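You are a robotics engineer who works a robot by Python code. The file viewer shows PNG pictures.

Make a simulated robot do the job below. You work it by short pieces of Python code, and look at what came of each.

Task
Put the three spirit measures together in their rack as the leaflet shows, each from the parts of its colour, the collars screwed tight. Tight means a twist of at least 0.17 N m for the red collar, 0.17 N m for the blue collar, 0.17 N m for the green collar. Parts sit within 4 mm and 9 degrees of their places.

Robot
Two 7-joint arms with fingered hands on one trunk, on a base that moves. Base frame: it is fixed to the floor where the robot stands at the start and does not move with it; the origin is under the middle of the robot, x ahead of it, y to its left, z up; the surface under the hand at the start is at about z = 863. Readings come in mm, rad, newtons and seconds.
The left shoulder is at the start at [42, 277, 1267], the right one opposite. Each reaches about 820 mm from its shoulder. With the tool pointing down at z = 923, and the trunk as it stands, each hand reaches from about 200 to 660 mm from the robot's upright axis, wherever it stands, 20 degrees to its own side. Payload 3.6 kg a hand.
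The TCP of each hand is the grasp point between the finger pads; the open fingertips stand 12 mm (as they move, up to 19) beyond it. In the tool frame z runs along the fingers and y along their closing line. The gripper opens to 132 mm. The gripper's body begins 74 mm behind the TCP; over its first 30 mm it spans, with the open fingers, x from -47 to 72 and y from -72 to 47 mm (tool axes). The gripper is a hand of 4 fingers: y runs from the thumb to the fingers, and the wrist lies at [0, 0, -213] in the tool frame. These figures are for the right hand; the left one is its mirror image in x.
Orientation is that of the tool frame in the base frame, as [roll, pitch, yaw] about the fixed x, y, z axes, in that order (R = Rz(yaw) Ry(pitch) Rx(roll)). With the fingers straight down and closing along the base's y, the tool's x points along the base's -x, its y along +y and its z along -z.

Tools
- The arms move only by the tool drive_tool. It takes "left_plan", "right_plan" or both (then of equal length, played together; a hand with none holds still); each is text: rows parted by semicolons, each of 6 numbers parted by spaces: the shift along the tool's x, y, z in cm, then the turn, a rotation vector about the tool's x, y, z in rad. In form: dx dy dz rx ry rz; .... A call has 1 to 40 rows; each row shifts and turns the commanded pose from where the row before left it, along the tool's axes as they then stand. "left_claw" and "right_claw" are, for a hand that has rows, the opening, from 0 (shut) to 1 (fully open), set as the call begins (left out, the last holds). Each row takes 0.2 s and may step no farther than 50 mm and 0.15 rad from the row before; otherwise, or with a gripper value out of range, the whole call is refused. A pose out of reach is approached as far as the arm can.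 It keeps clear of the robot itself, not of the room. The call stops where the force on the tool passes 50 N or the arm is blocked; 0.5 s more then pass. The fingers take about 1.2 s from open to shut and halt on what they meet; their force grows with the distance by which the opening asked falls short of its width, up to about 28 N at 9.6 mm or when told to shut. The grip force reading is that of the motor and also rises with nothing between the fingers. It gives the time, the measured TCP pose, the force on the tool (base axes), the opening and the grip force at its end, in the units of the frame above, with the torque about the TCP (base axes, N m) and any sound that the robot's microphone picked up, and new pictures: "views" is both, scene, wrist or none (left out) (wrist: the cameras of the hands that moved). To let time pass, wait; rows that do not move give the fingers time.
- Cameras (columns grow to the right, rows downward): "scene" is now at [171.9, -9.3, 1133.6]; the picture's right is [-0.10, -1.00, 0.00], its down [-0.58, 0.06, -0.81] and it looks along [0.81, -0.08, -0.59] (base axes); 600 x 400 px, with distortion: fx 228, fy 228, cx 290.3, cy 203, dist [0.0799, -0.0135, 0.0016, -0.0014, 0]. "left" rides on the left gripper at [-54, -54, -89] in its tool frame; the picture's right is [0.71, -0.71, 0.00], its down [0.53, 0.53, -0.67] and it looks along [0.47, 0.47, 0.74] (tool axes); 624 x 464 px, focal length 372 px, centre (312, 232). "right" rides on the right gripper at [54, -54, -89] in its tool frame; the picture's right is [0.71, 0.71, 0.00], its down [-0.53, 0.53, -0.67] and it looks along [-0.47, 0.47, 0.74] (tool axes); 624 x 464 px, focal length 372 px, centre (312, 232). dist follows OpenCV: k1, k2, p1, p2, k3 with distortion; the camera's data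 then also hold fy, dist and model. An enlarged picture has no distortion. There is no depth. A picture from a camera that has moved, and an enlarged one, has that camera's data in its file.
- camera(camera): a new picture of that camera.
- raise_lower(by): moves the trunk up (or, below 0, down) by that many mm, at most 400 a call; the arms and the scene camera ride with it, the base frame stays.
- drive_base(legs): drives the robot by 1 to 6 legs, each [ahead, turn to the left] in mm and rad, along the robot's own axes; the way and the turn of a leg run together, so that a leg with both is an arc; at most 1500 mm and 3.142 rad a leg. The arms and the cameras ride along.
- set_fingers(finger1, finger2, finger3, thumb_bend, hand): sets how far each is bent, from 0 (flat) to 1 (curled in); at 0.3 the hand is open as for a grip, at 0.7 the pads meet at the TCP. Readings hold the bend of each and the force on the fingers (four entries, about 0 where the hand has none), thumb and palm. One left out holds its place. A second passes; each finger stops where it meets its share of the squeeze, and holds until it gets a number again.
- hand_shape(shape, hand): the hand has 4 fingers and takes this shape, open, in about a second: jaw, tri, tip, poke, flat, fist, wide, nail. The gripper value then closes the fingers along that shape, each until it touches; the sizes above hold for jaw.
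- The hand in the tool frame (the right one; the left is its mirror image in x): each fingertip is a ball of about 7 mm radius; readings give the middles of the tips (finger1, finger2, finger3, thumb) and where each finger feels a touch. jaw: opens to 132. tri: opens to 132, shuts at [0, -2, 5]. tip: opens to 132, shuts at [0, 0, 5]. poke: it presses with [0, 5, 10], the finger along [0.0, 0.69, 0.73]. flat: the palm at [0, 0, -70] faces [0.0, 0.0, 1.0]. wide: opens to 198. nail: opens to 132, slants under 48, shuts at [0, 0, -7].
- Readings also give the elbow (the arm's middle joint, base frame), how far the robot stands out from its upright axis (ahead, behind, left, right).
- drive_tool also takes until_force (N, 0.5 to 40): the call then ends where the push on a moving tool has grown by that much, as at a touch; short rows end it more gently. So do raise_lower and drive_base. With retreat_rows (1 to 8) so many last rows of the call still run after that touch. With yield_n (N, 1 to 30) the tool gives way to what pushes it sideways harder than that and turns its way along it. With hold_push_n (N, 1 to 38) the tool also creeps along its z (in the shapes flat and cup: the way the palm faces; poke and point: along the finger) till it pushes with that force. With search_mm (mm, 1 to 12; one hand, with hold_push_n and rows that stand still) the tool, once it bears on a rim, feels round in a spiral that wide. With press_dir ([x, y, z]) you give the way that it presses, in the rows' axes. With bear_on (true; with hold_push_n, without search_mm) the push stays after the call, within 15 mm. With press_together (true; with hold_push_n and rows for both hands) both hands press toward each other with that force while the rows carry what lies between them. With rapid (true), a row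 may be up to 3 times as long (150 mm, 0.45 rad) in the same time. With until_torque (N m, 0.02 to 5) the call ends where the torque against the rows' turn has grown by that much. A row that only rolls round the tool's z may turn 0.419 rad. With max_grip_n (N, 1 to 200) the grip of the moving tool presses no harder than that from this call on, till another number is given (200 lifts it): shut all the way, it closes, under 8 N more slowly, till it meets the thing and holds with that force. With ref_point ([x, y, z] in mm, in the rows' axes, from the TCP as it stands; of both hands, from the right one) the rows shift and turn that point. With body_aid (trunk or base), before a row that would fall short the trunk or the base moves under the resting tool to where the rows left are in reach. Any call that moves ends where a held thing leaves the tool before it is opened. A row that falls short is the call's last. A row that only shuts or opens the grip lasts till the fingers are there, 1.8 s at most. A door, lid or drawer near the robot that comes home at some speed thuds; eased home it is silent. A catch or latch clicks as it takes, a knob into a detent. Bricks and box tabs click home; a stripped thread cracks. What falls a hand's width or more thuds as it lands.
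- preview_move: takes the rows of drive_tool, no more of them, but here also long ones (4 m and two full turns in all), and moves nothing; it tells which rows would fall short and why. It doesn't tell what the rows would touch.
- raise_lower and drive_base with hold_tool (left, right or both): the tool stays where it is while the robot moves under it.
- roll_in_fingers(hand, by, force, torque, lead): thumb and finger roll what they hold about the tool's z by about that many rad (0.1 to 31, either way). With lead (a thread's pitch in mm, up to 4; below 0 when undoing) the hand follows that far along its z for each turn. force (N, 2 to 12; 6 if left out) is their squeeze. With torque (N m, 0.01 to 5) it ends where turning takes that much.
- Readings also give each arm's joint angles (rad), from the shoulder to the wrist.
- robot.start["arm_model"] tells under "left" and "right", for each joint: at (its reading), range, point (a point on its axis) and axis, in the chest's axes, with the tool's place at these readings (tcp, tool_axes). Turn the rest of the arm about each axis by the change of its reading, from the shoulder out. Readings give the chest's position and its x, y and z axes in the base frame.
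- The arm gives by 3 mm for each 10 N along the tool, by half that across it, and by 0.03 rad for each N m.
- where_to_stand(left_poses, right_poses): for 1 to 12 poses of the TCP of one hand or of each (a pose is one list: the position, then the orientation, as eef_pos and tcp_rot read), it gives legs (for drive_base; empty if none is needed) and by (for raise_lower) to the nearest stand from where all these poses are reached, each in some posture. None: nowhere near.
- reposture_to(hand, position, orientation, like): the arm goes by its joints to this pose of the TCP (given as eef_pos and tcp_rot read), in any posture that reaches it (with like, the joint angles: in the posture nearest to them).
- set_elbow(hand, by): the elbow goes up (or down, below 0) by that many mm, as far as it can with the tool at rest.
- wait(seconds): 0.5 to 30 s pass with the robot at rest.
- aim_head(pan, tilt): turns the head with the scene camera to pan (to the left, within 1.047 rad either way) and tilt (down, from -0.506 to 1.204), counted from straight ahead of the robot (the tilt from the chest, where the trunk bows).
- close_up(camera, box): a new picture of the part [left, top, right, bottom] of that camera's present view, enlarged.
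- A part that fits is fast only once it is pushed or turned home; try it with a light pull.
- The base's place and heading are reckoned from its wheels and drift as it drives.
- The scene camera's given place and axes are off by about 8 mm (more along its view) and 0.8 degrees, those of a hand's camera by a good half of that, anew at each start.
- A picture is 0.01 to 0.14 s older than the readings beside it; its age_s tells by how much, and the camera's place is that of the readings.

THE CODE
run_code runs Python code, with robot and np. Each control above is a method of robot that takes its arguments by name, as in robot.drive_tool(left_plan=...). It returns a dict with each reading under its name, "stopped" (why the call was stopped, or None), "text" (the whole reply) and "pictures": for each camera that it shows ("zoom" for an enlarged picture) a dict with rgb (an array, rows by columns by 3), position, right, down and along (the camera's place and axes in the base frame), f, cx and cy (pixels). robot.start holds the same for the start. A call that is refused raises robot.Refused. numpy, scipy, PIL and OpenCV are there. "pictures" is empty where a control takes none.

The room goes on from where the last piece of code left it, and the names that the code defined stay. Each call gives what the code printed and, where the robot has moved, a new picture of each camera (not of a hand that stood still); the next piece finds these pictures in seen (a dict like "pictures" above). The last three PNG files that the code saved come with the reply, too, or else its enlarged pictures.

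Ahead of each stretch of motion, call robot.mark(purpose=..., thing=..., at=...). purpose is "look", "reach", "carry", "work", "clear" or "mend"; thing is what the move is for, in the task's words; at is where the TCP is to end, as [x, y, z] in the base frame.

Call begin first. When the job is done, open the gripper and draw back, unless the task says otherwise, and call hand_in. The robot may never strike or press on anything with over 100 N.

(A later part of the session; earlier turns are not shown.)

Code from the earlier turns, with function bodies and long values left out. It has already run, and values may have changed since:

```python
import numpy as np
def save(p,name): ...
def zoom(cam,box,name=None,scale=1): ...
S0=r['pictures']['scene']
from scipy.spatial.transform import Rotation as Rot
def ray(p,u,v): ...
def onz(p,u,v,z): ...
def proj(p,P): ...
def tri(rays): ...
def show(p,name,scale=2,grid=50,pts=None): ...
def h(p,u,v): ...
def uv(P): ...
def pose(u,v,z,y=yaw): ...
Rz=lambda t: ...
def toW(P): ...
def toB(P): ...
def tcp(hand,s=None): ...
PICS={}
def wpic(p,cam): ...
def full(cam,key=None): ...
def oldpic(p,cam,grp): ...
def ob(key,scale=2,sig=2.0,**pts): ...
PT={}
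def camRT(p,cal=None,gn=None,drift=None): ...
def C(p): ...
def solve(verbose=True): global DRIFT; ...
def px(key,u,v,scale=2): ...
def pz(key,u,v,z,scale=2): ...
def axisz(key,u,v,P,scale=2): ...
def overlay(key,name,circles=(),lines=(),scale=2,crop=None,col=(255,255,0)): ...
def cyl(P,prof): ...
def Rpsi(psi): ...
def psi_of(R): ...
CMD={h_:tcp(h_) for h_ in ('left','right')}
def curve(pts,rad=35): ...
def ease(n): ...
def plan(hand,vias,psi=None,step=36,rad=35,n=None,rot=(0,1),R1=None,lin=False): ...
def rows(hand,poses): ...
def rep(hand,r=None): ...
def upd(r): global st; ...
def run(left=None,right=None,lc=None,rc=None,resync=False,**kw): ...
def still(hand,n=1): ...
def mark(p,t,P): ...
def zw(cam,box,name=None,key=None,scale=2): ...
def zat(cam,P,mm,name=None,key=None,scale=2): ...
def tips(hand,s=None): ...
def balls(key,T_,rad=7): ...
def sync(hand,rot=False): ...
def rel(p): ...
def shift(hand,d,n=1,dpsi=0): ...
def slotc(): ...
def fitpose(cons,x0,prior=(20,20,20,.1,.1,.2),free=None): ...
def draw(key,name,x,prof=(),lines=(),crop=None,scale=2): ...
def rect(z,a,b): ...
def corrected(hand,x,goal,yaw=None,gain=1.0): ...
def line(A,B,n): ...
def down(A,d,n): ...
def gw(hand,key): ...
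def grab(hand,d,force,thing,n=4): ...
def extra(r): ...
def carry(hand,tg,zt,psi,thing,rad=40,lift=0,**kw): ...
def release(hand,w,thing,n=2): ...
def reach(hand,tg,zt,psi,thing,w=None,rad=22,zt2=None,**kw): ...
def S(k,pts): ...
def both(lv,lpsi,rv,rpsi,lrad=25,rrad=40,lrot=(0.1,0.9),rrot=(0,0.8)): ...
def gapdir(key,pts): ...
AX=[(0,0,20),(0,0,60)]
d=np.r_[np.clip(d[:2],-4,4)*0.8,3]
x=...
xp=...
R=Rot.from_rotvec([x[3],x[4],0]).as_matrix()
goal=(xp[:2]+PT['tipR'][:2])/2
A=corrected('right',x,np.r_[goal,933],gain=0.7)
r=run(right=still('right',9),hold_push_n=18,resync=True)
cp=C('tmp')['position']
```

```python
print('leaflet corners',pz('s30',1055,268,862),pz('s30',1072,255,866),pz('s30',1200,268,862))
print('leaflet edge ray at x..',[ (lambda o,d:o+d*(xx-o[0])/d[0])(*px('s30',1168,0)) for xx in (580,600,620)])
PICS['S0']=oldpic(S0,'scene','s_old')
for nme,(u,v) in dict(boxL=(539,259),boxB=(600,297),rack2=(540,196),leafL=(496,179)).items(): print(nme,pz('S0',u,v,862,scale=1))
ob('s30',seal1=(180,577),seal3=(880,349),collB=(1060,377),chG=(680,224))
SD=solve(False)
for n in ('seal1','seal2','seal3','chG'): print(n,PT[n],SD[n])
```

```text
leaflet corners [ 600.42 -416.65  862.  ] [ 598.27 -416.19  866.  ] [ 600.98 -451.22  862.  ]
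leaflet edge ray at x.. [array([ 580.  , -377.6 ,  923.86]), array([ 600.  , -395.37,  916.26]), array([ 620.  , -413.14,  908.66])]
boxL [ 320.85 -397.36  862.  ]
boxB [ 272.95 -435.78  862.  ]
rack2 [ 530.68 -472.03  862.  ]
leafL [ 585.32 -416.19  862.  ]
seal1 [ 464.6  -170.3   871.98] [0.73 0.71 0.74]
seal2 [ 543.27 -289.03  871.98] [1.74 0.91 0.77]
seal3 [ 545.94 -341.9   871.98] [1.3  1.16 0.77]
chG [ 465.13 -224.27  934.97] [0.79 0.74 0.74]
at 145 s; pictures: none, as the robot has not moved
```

```python
release('right',44,'red body')
def reach(hand,tg,zt,psi,thing,w=None,rad=22,zt2=None,sag=0,**kw):
    sync(hand); CMD[hand]=(CMD[hand][0]-[0,0,sag],CMD[hand][1]); P0=CMD[hand][0]; tg=np.array(tg,float)
    pl_=plan(hand,[[P0[0],P0[1],zt],[tg[0],tg[1],zt2 or zt],tg],psi=psi,rad=rad,rot=(0.1,0.8))
    pv=robot.preview_move(**{hand+'_plan':rows(hand,pl_)})['text']
    assert 'every row is in reach' in pv,pv
    mark('reach',thing,tg)
    return run(**{hand:pl_,('lc' if hand=='left' else 'rc'):w},**kw)
tg=np.r_[PT['seal3'][:2],895]
r=reach('right',tg,985,45,'seal',w=36,zt2=980,sag=7,rad=30)
zat('right',PT['seal3']+[0,0,8],45,'a.png','r31');
```

```text
right t=147.1 tcp [304.15 105.77 914.6 ] psi 45.0 tilt [ 0.47 -0.06] err [ 0.48 -0.14  0.3 ] F [ 0.51 -0.77 -0.6 ] Tq [0.0, -0.03, 0.0] w 43.1 g 0.1 ff [0.1, 0.0, 0.0, 0.0, 0.0, 0.0] q7 2.559
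right t=151.7 tcp [ 545.11 -341.05  895.9 ] psi 45.1 tilt [-0.23 -0.1 ] err [-0.83  0.84  0.9 ] F [ 0.5   0.08 -0.1 ] Tq [0.02, -0.01, -0.03] w 35.8 g 0.1 ff [0.1, 0.0, 0.1, 0.0, 0.0, 0.1] q7 1.316
at 152 s; pictures: scene, right, a.png
```

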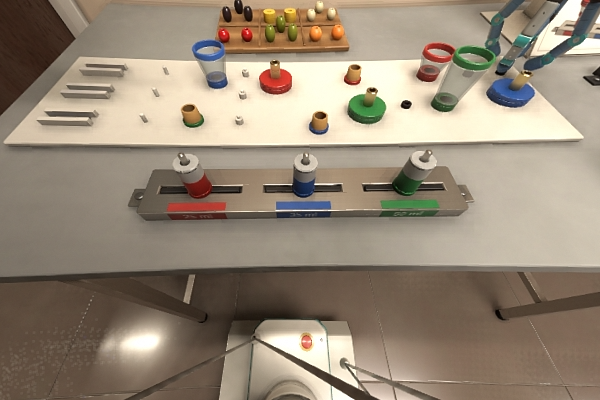

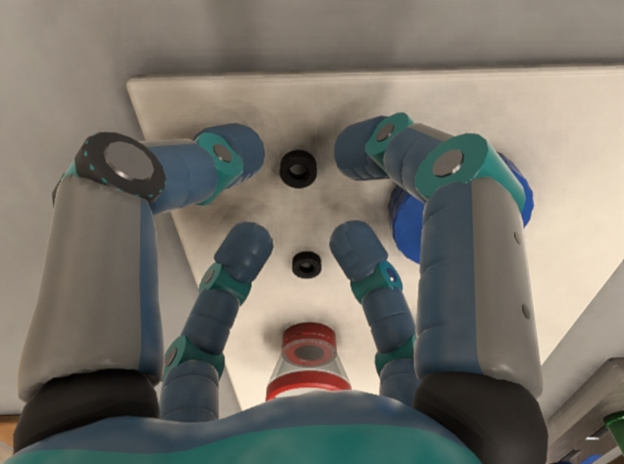

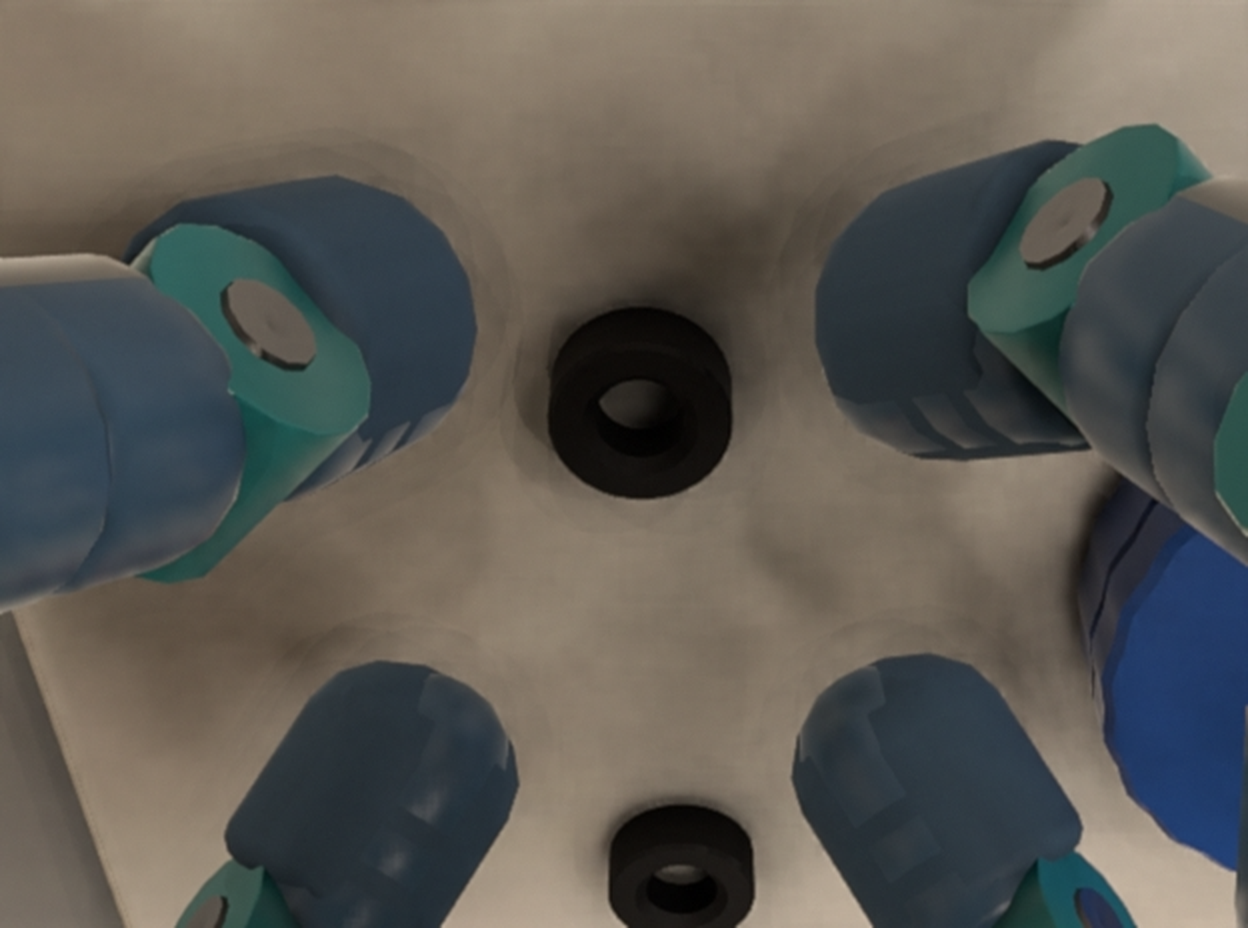

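```python
ob('r31',seal3=(640,420),seal2=(681,892))
SD=solve(False)
d=pz('r31',640,420,PT['seal3'][2])-gw('right','r31'); print(d,PT['seal3'],PT['seal2'])
A=shift('right',np.r_[np.clip(d[:2],-4,4),-6])[0]
mark('reach','seal',A[0]-[0,0,10])
r=run(right=line(CMD['right'],A,2)+down(A,16,6),rc=24,until_force=2.5)
print(r['right_fingertips'])
zat('right',PT['seal3']+[0,0,3],35,'a.png','r32',scale=1.5)
zat('scene',PT['seal3']+[0,0,8],35,'b.png','s32',scale=1.5);
```

```text
[  0.97   0.   -18.3 ] [ 544.84 -341.12  872.22] [ 542.23 -288.63  872.21]
right t=153.7 tcp [ 545.84 -342.7   881.4 ] psi 45.1 tilt [-0.18 -0.15] err [-1.07 -0.8   8.4 ] F [-0.27 -0.42  0.  ] Tq [0.01, -0.01, -0.01] w 23.8 g 0.1 ff [0.0, 0.1, 0.0, 0.0, 0.0, 0.1] q7 1.297
STOPPED: stopped in row 8 (right hand): the force on the tool changed by as much as was asked; the commanded pose now lies on the row's line, as far along as the tool got
[[19.3, 0.2, 5.2], [0.7, 18.4, 4.8], [-17.7, 0.2, 4.4], [0.3, -19.3, 5.1]]
at 154 s; pictures: scene, right, a.png, b.png
```

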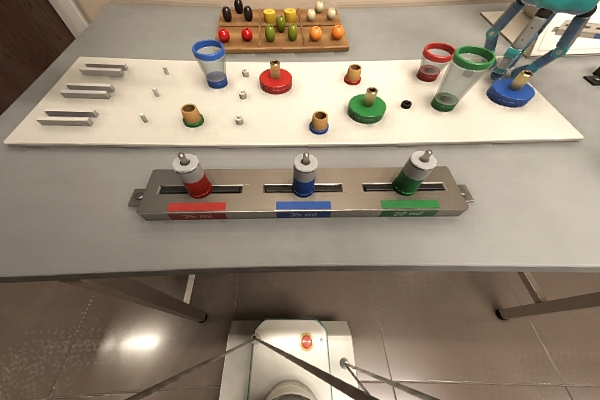

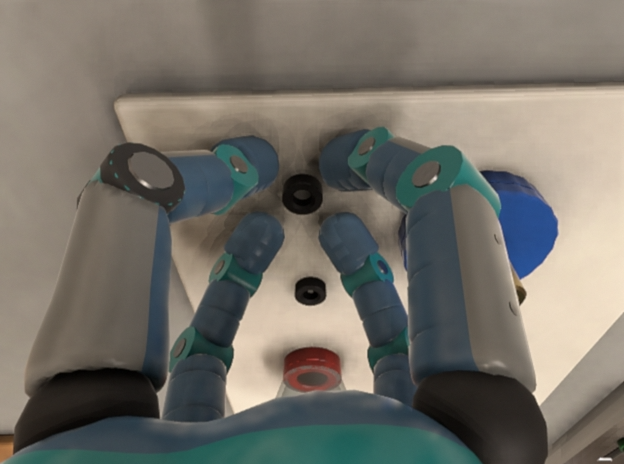

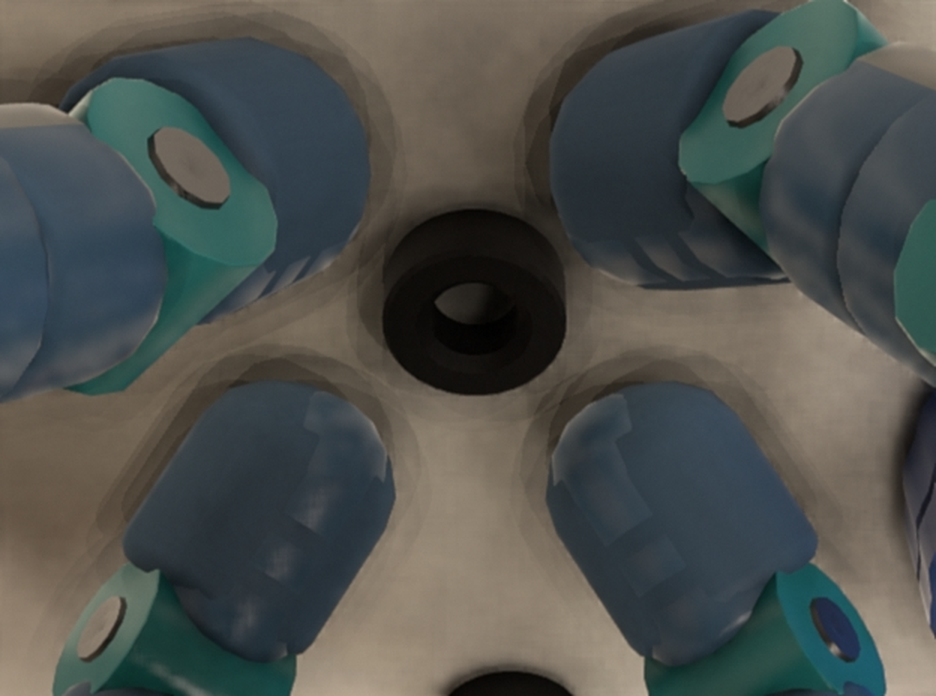

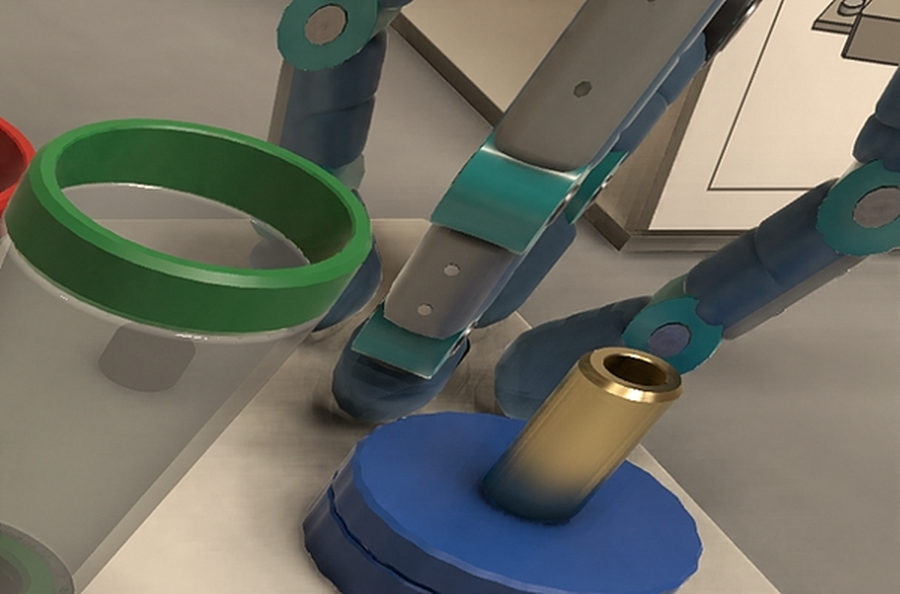

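```python
mark('reach','seal',CMD['right'][0]-[0,0,1.5])
r=run(right=still('right',2),hold_push_n=3,resync=True)
r=run(right=still('right',6),rc=0,hold_push_n=3,max_grip_n=7,resync=True)
print(r['right_fingertips'])
zat('right',PT['seal3']+[0,0,3],35,'a.png','r32',scale=1.5);
```

```text
right t=154.3 tcp [ 546.1  -342.82  881.  ] psi 45.0 tilt [-0.02 -0.15] err [ 0.26 -0.12 -0.4 ] F [-0.52  0.23  3.8 ] Tq [-0.03, -0.03, -0.03] w 24.0 g 0.0 ff [1.5, 0.1, 1.3, 0.0, 2.1, 0.1] q7 1.297
right t=155.9 tcp [ 546.22 -342.56  881.9 ] psi 45.0 tilt [-0.14 -0.19] err [0.12 0.26 0.9 ] F [0.28 0.11 3.2 ] Tq [0.01, 0.0, 0.0] w 8.5 g 5.5 ff [3.6, 2.6, 3.5, 0.1, 2.8, 0.1] q7 1.297
[[10.4, 0.0, 5.2], [0.0, 11.4, 3.7], [-10.4, -0.3, 4.6], [0.5, -8.7, 3.9]]
at 156 s; pictures: scene, right, a.png
```

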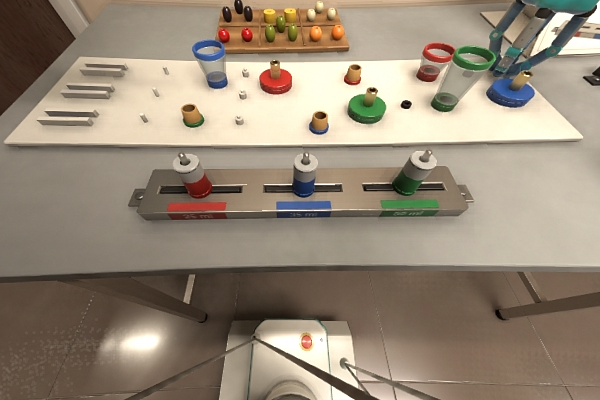

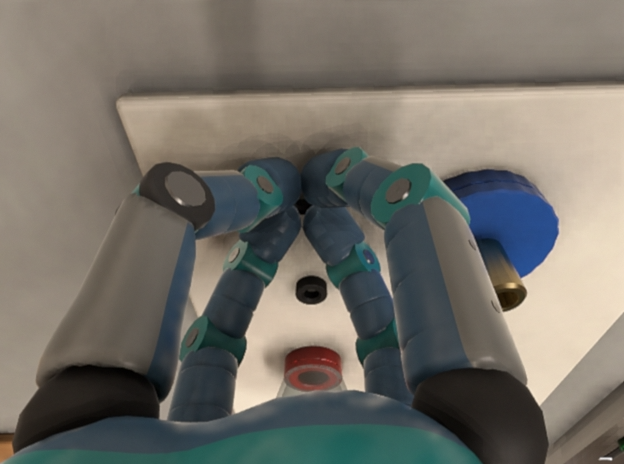

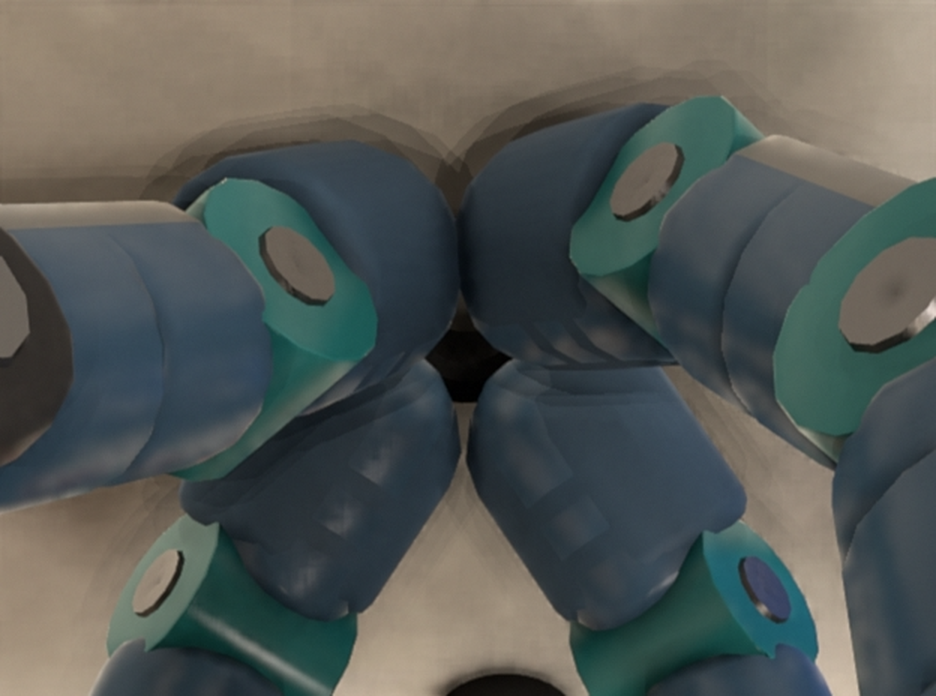

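```python
mark('carry','seal',CMD['right'][0]+[0,0,24])
r=run(right=shift('right',[0,0,24],4))
print(r['right_fingertips'])
zat('right',tcp('right')[0]-[0,0,12],35,'a.png','r32',scale=1.5)
zat('scene',tcp('right')[0]-[0,0,15],35,'b.png','s32',scale=1.5);
```

```text
right t=156.9 tcp [ 545.42 -343.29  889.1 ] psi 45.0 tilt [-0.14 -0.19] err [ -0.79  -0.73 -16.8 ] F [0.56 0.21 0.4 ] Tq [0.02, 0.04, 0.01] w 2.3 g 6.7 ff [0.0, 0.1, 0.1, 0.1, 0.0, 0.1] q7 1.304
STOPPED: stopped in row 3 (right hand): the held thing left the tool; the commanded pose is now the measured one
[[10.4, 0.0, 5.2], [-0.1, 12.1, 4.9], [-10.8, 0.1, 6.4], [0.1, -6.1, 6.0]]
at 157 s; pictures: scene, right, a.png, b.png
```

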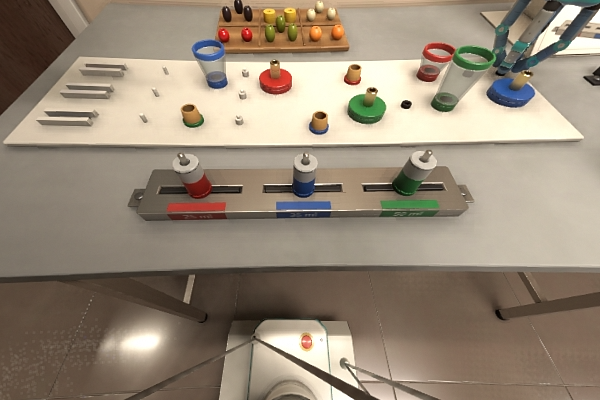

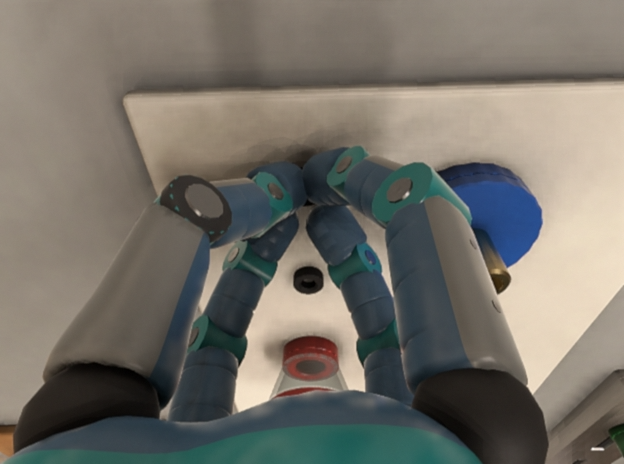

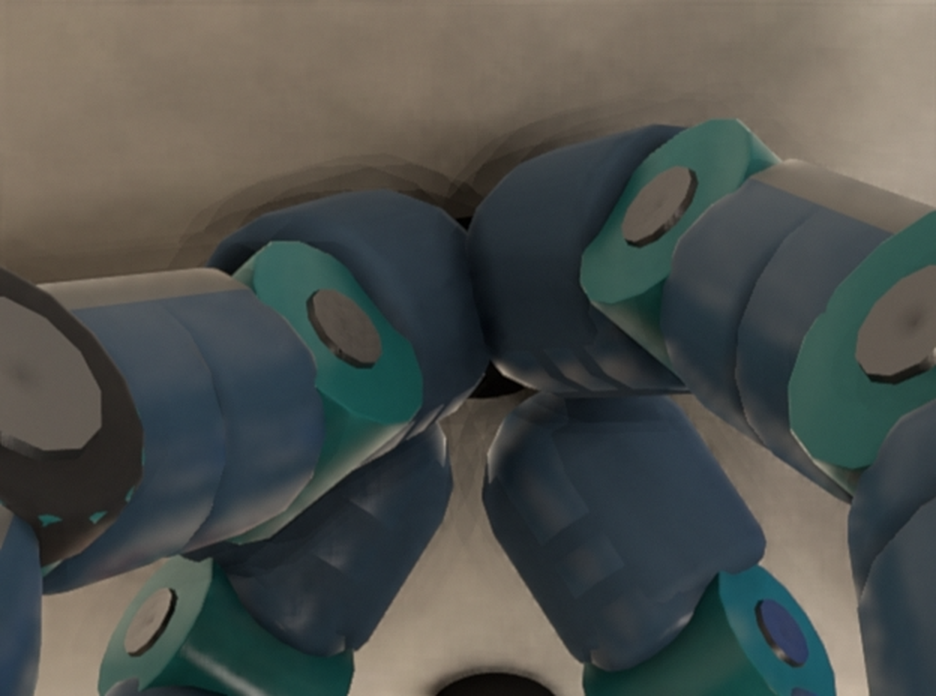

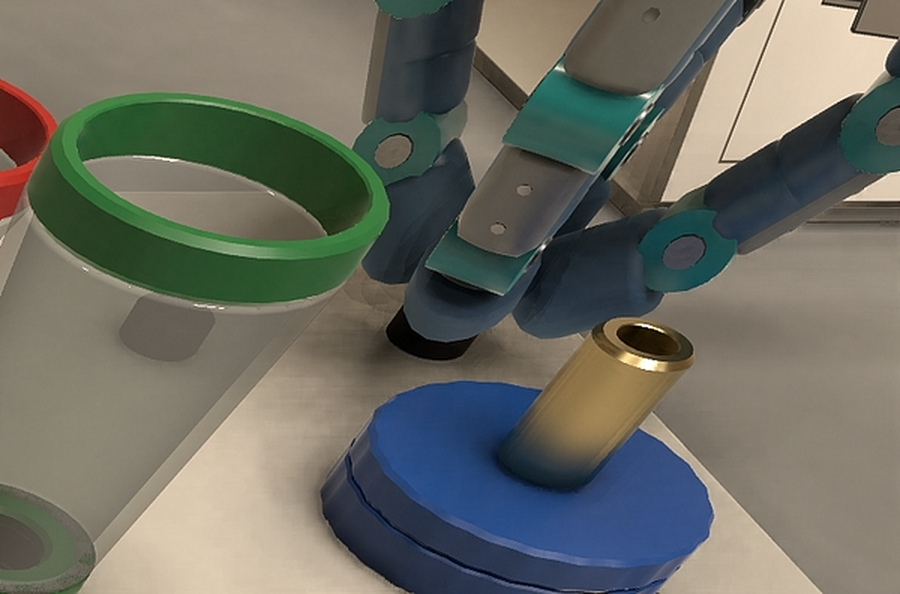

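```python
mark('mend','seal',CMD['right'][0]+[0,0,42])
r=run(right=plan('right',[CMD['right'][0]+[0,0,42]],step=20),rc=30)
r=robot.hand_shape(shape='nail',hand='right'); upd(r); rep('right')
print(r['right_fingertips'],r['right_bend'])
zat('right',PT['seal3']+[0,0,3],45,'a.png','r33',scale=1.5)
zat('scene',tcp('right')[0]+[0,0,10],130,'b.png','s33',scale=1.5);
```

```text
right t=158.2 tcp [ 547.14 -344.99  932.7 ] psi 45.0 tilt [-0.14 -0.19] err [ 1.71 -1.7   1.6 ] F [ 0.06  0.13 -0.9 ] Tq [-0.01, 0.02, 0.01] w 30.4 g 0.1 ff [0.0, 0.1, 0.1, 0.0, 0.1, 0.0] q7 1.325
right t=159.1 tcp [ 545.58 -343.98  930.7 ] psi 45.0 tilt [-0.14 -0.19] err [ 0.15 -0.69 -0.4 ] F [-0.13 -0.8  -1.  ] Tq [0.0, -0.02, 0.0] w 131.4 g 0.1 ff [0.1, 0.1, 0.0, 0.1, 0.0, 0.0] q7 1.326
[[88.6, 0.5, -2.9], [0.5, 72.2, 5.2], [-90.1, -0.2, -3.9], [-0.3, -71.6, 6.0]] [0.14, 0.3, 0.11, 0.32]
at 159 s; pictures: scene, right, a.png, b.png
```

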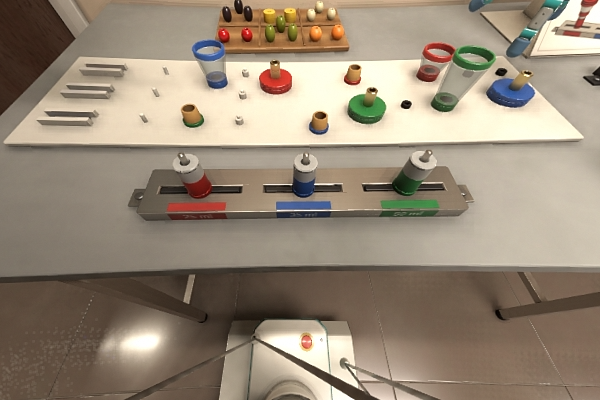

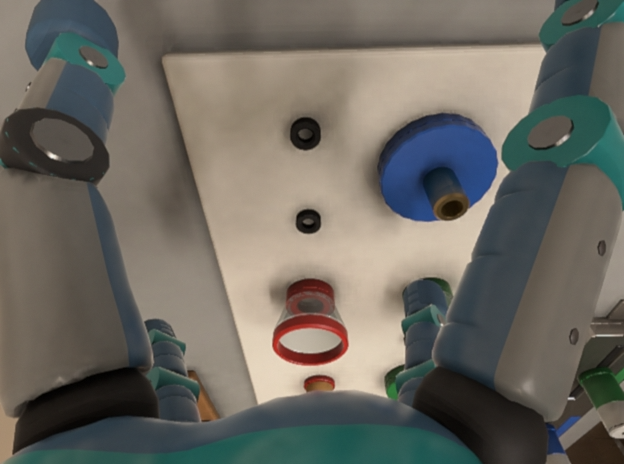

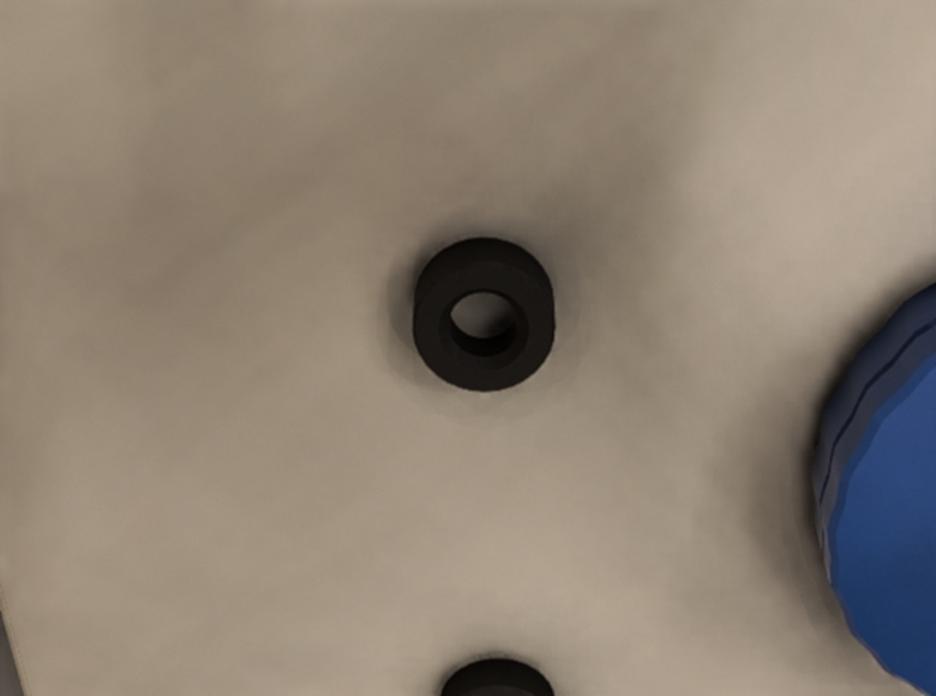

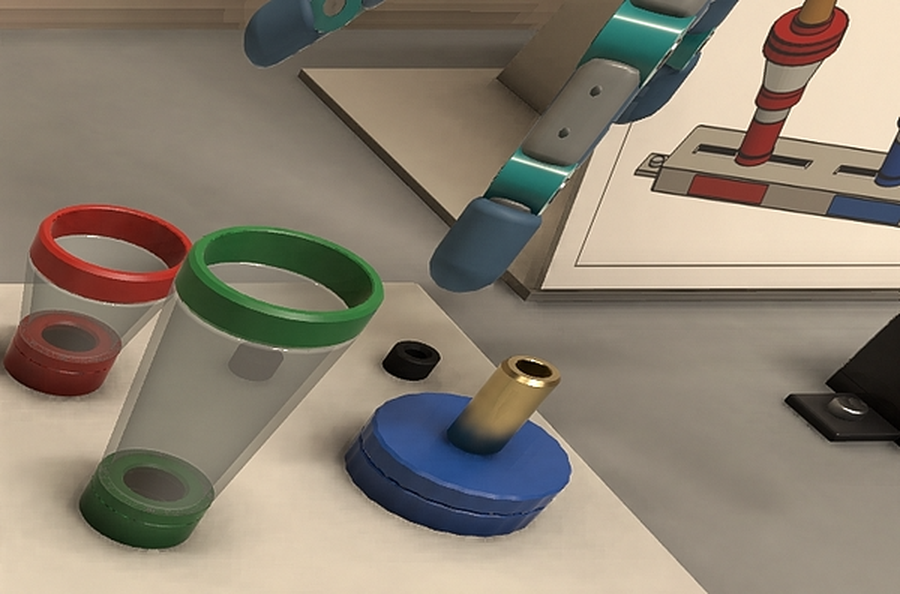

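```python
Q=pz('r33',484,326,PT['seal3'][2],scale=1.5); d=Q-gw('right','r33'); print(Q,d)
sync('right')
tg=CMD['right'][0]+np.r_[d[:2],0]; tg[2]=893
mark('mend','seal',tg)
r=run(right=still('right',2)+plan('right',[tg],step=12),rc=24)
print(r['right_fingertips'],r['right_bend'])
zat('right',PT['seal3']+[0,0,10],50,'a.png','r34',scale=1.5)
zat('scene',tcp('right')[0]+[0,0,5],110,'b.png','s34',scale=1.5);
```

```text
[ 543.24 -341.8   872.22] [ -1.44   3.38 -53.18]
right t=163.2 tcp [ 543.34 -339.48  895.  ] psi 45.0 tilt [-0.14 -0.19] err [-0.8   1.12  2.  ] F [-0.28 -0.11 -0.3 ] Tq [0.0, -0.01, 0.01] w 24.0 g 0.1 ff [0.1, 0.0, 0.0, 0.0, 0.0, 0.0] q7 1.325
[[97.5, -0.5, -9.5], [0.4, 18.1, -7.4], [-92.7, 0.3, -6.0], [-0.7, -19.0, -6.9]] [0.05, 0.69, 0.08, 0.56]
at 163 s; pictures: scene, right, a.png, b.png
```

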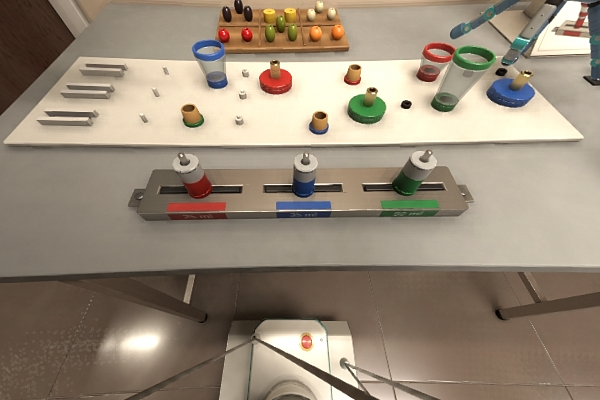

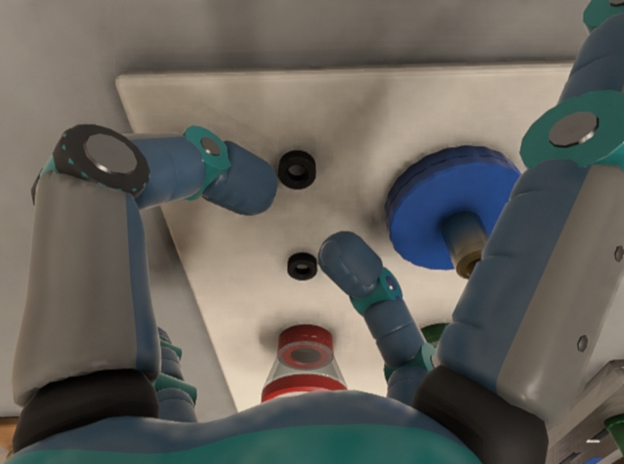

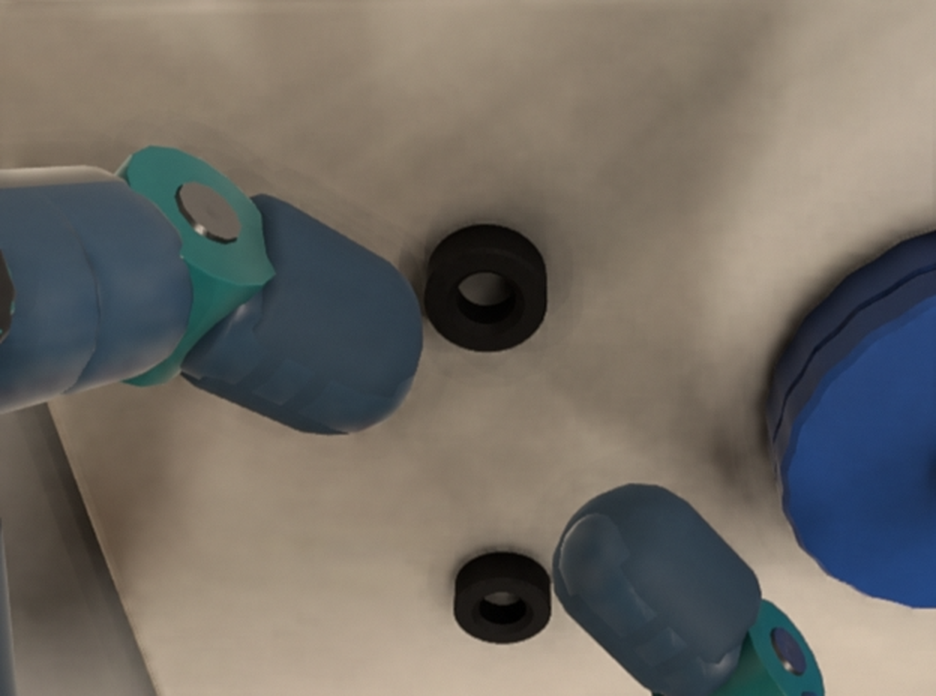

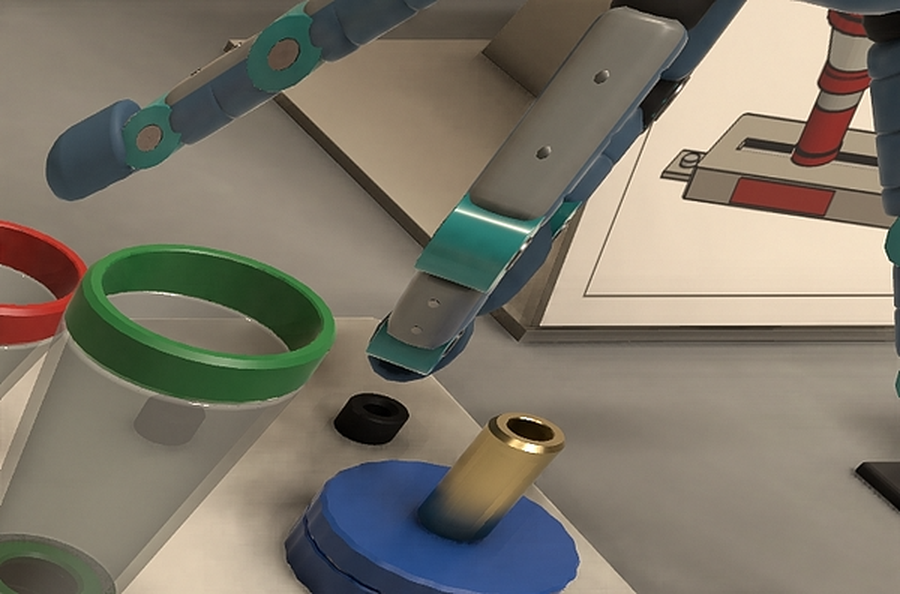

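```python
Q=pz('r34',486,297,PT['seal3'][2],scale=1.5); d=Q-gw('right','r34'); print(Q,d)
A=shift('right',np.r_[np.clip(d[:2],-4,4),-10])[0]
mark('mend','seal',A[0]-[0,0,14])
r=run(right=line(CMD['right'],A,2)+down(A,22,7),until_force=2.5)
print(r['right_fingertips'])
zat('right',PT['seal3']+[0,0,3],35,'a.png','r35',scale=1.5)
zat('scene',PT['seal3']+[0,0,8],35,'b.png','s35',scale=1.5);
```

```text
[ 543.09 -341.09  872.22] [  1.32  -1.51 -15.91]
right t=165.7 tcp [ 544.7 -341.1  867.9] psi 45.0 tilt [-0.14 -0.19] err [-0.75  1.    6.9 ] F [ 0.03 -0.63  0.9 ] Tq [-0.02, -0.03, -0.01] w 24.2 g 0.0 ff [0.1, 0.6, 0.0, 0.0, 0.9, 0.0] q7 1.292
STOPPED: stopped in row 9 (right hand): the force on the tool changed by as much as was asked; the commanded pose now lies on the row's line, as far along as the tool got
[[97.5, -0.5, -9.5], [0.4, 18.1, -7.4], [-92.7, 0.3, -6.0], [0.0, -18.3, -7.2]]
at 166 s; pictures: scene, right, a.png, b.png
```

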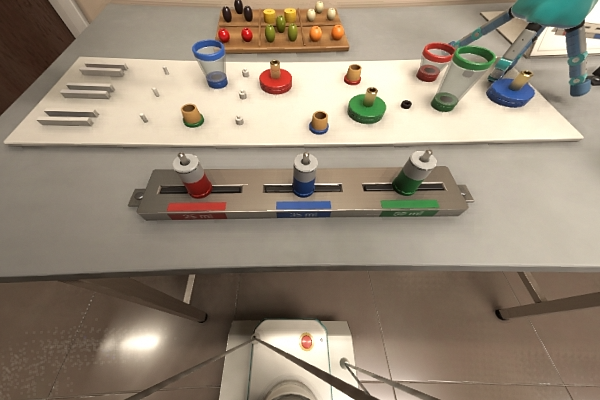

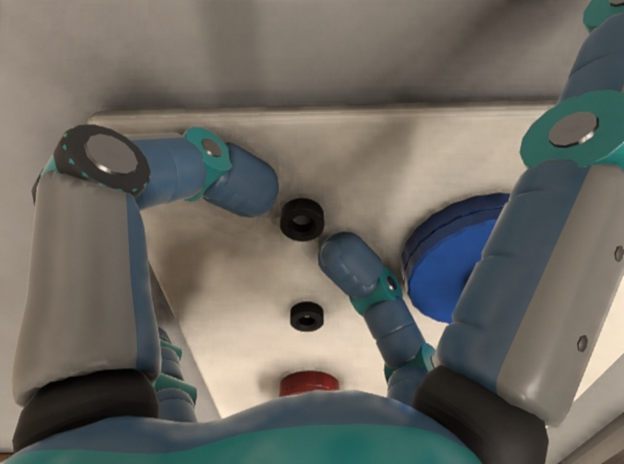

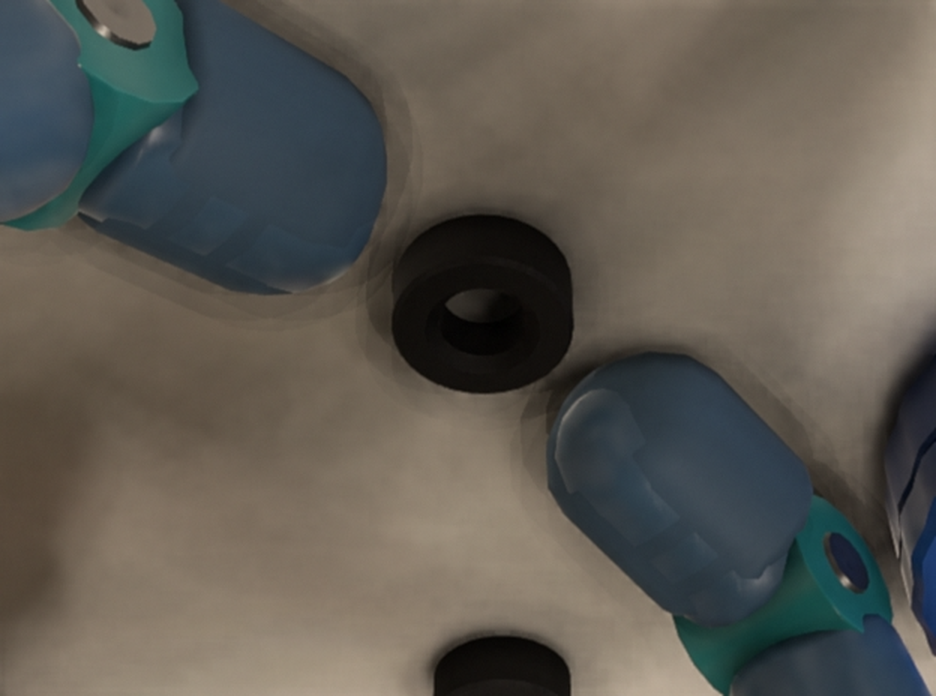

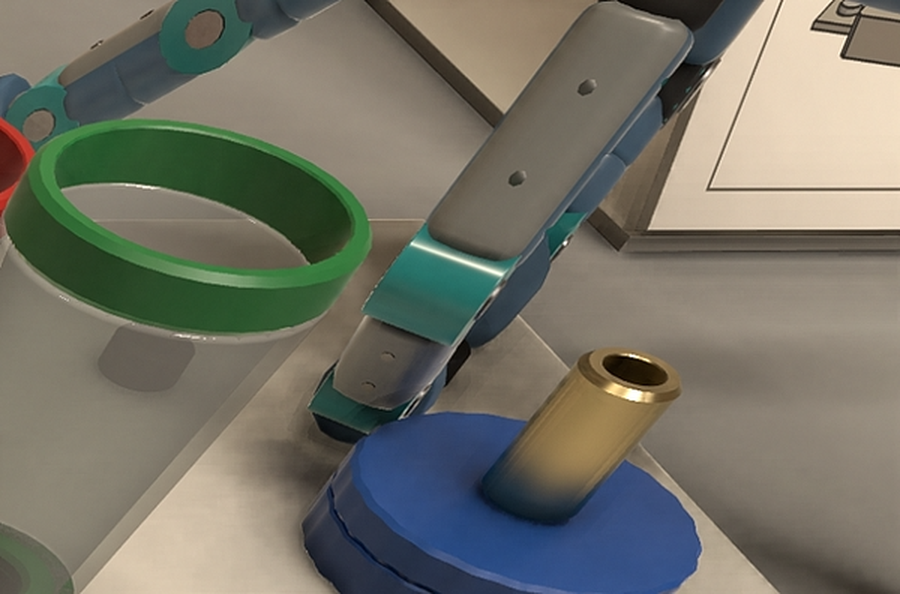

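```python
mark('mend','seal',CMD['right'][0])
r=run(right=still('right',1),hold_push_n=3,resync=True)
r=run(right=still('right',6),rc=0,hold_push_n=3,max_grip_n=5,resync=True)
print(r['right_fingertips'])
zat('right',PT['seal3']+[0,0,3],35,'a.png','r35',scale=1)
mark('carry','seal',CMD['right'][0]+[0,0,24])
r=run(right=shift('right',[0,0,24],3))
print(r['right_fingertips'])
zat('right',tcp('right')[0]+[0,0,3],35,'b.png','r36',scale=1.5)
zat('scene',tcp('right')[0],35,'c.png','s36',scale=1);
```

```text
right t=166.1 tcp [ 544.63 -340.92  868.2 ] psi 45.0 tilt [-0.14 -0.19] err [-0.07  0.19  0.3 ] F [-0.42 -0.59  2.6 ] Tq [0.03, -0.03, 0.01] w 24.3 g 0.1 ff [0.0, 0.9, 0.0, 0.0, 1.5, 0.0] q7 1.293
right t=167.8 tcp [ 543.7  -341.27  866.4 ] psi 45.0 tilt [-0.14 -0.19] err [-0.94 -0.35 -1.8 ] F [1.31 1.35 1.7 ] Tq [0.01, 0.01, -0.02] w 11.8 g 5.0 ff [0.0, 4.3, 0.4, 0.0, 4.4, 0.0] q7 1.295
[[85.0, -0.2, 0.0], [0.0, 11.1, -8.1], [-88.8, 0.0, -2.3], [-0.2, -11.7, -8.6]]
right t=168.9 tcp [ 545.37 -341.17  891.4 ] psi 45.0 tilt [-0.14 -0.19] err [1.67 0.1  1.  ] F [-1.17 -0.87  0.8 ] Tq [0.02, 0.01, -0.03] w 11.3 g 4.8 ff [0.0, 2.7, 0.1, 0.0, 2.6, 0.1] q7 1.312
[[78.5, 0.2, 1.9], [0.0, 11.1, -8.1], [-82.1, -0.3, 1.4], [-0.2, -11.7, -8.6]]
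at 169 s; pictures: scene, right, a.png, b.png, c.png
```

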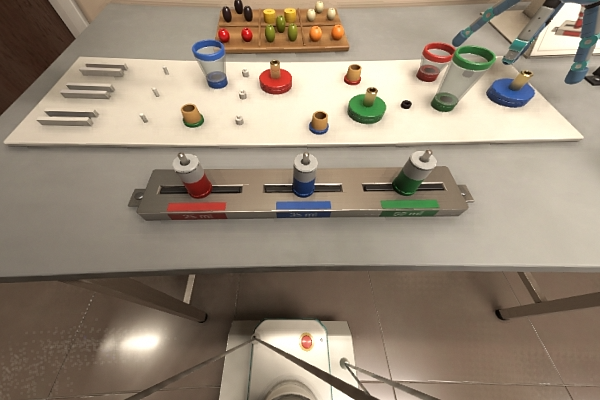

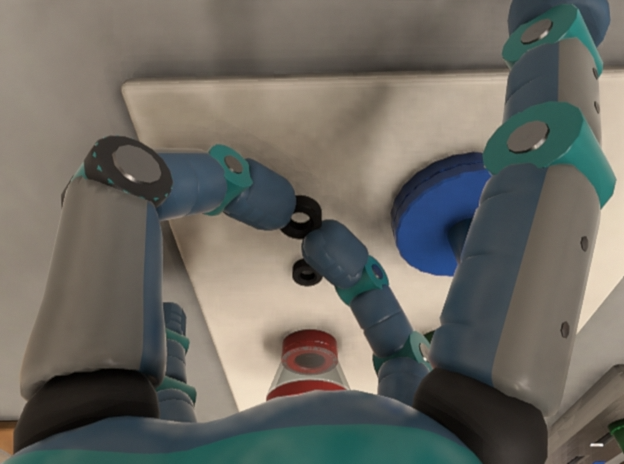

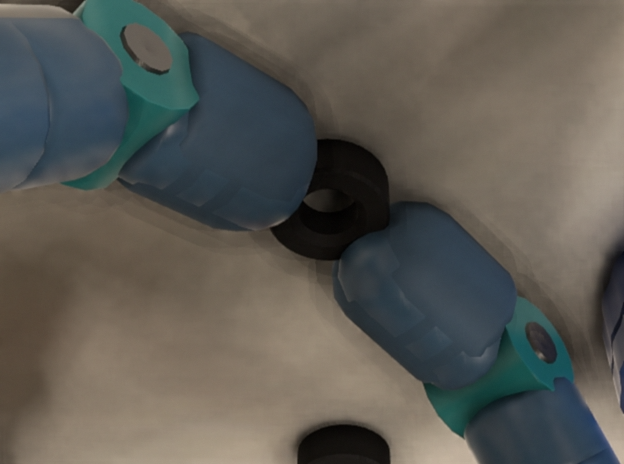

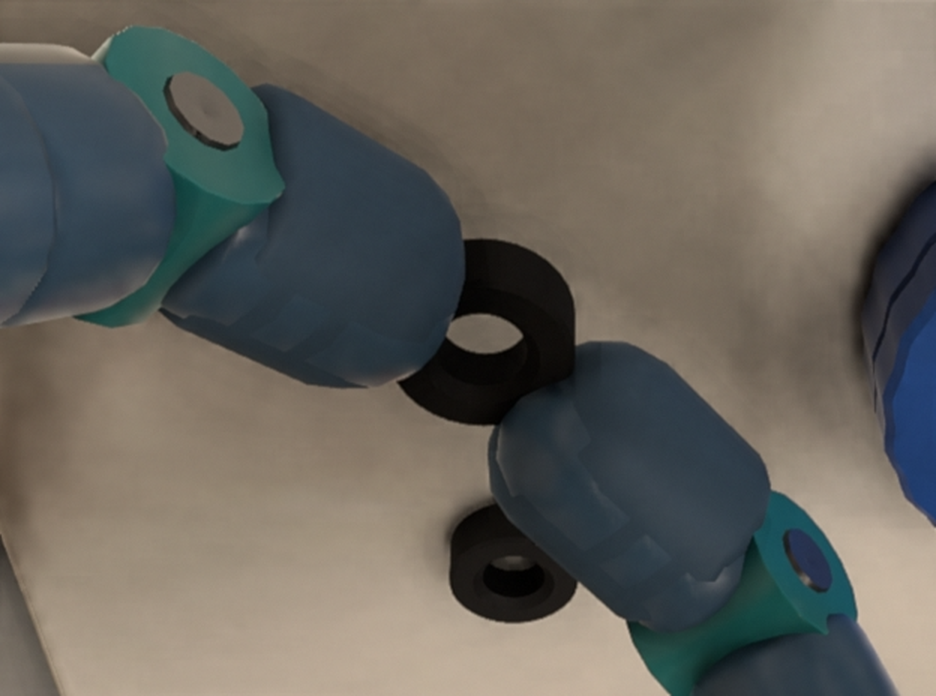

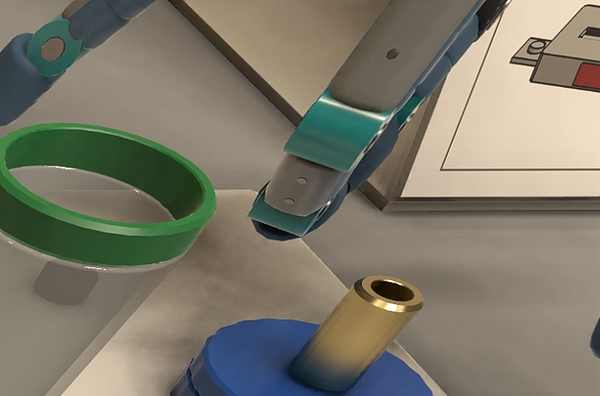

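```python
sync('right')
r=carry('right',np.r_[PT['tipG'][:2]+[1,0],938],975,45,'seal',rad=35)
print(r['right_fingertips'])
zat('right',tcp('right')[0]-[0,0,5],30,'a.png','r37')
zat('scene',PT['tipG']+[0,0,3],30,'b.png','s37');
```

```text
right t=172.1 tcp [ 306.18 -123.79  934.9 ] psi 45.0 tilt [-0.14 -0.19] err [-0.53  0.44 -3.1 ] F [ 0.01 -0.32 -0.2 ] Tq [-0.01, 0.0, -0.03] w 11.2 g 4.8 ff [0.0, 2.6, 0.0, 0.1, 2.4, 0.1] q7 2.492
[[78.5, 0.2, 1.9], [0.0, 11.1, -8.1], [-80.1, 0.2, 2.1], [-0.2, -11.7, -8.6]]
at 172 s; pictures: scene, right, a.png, b.png
```

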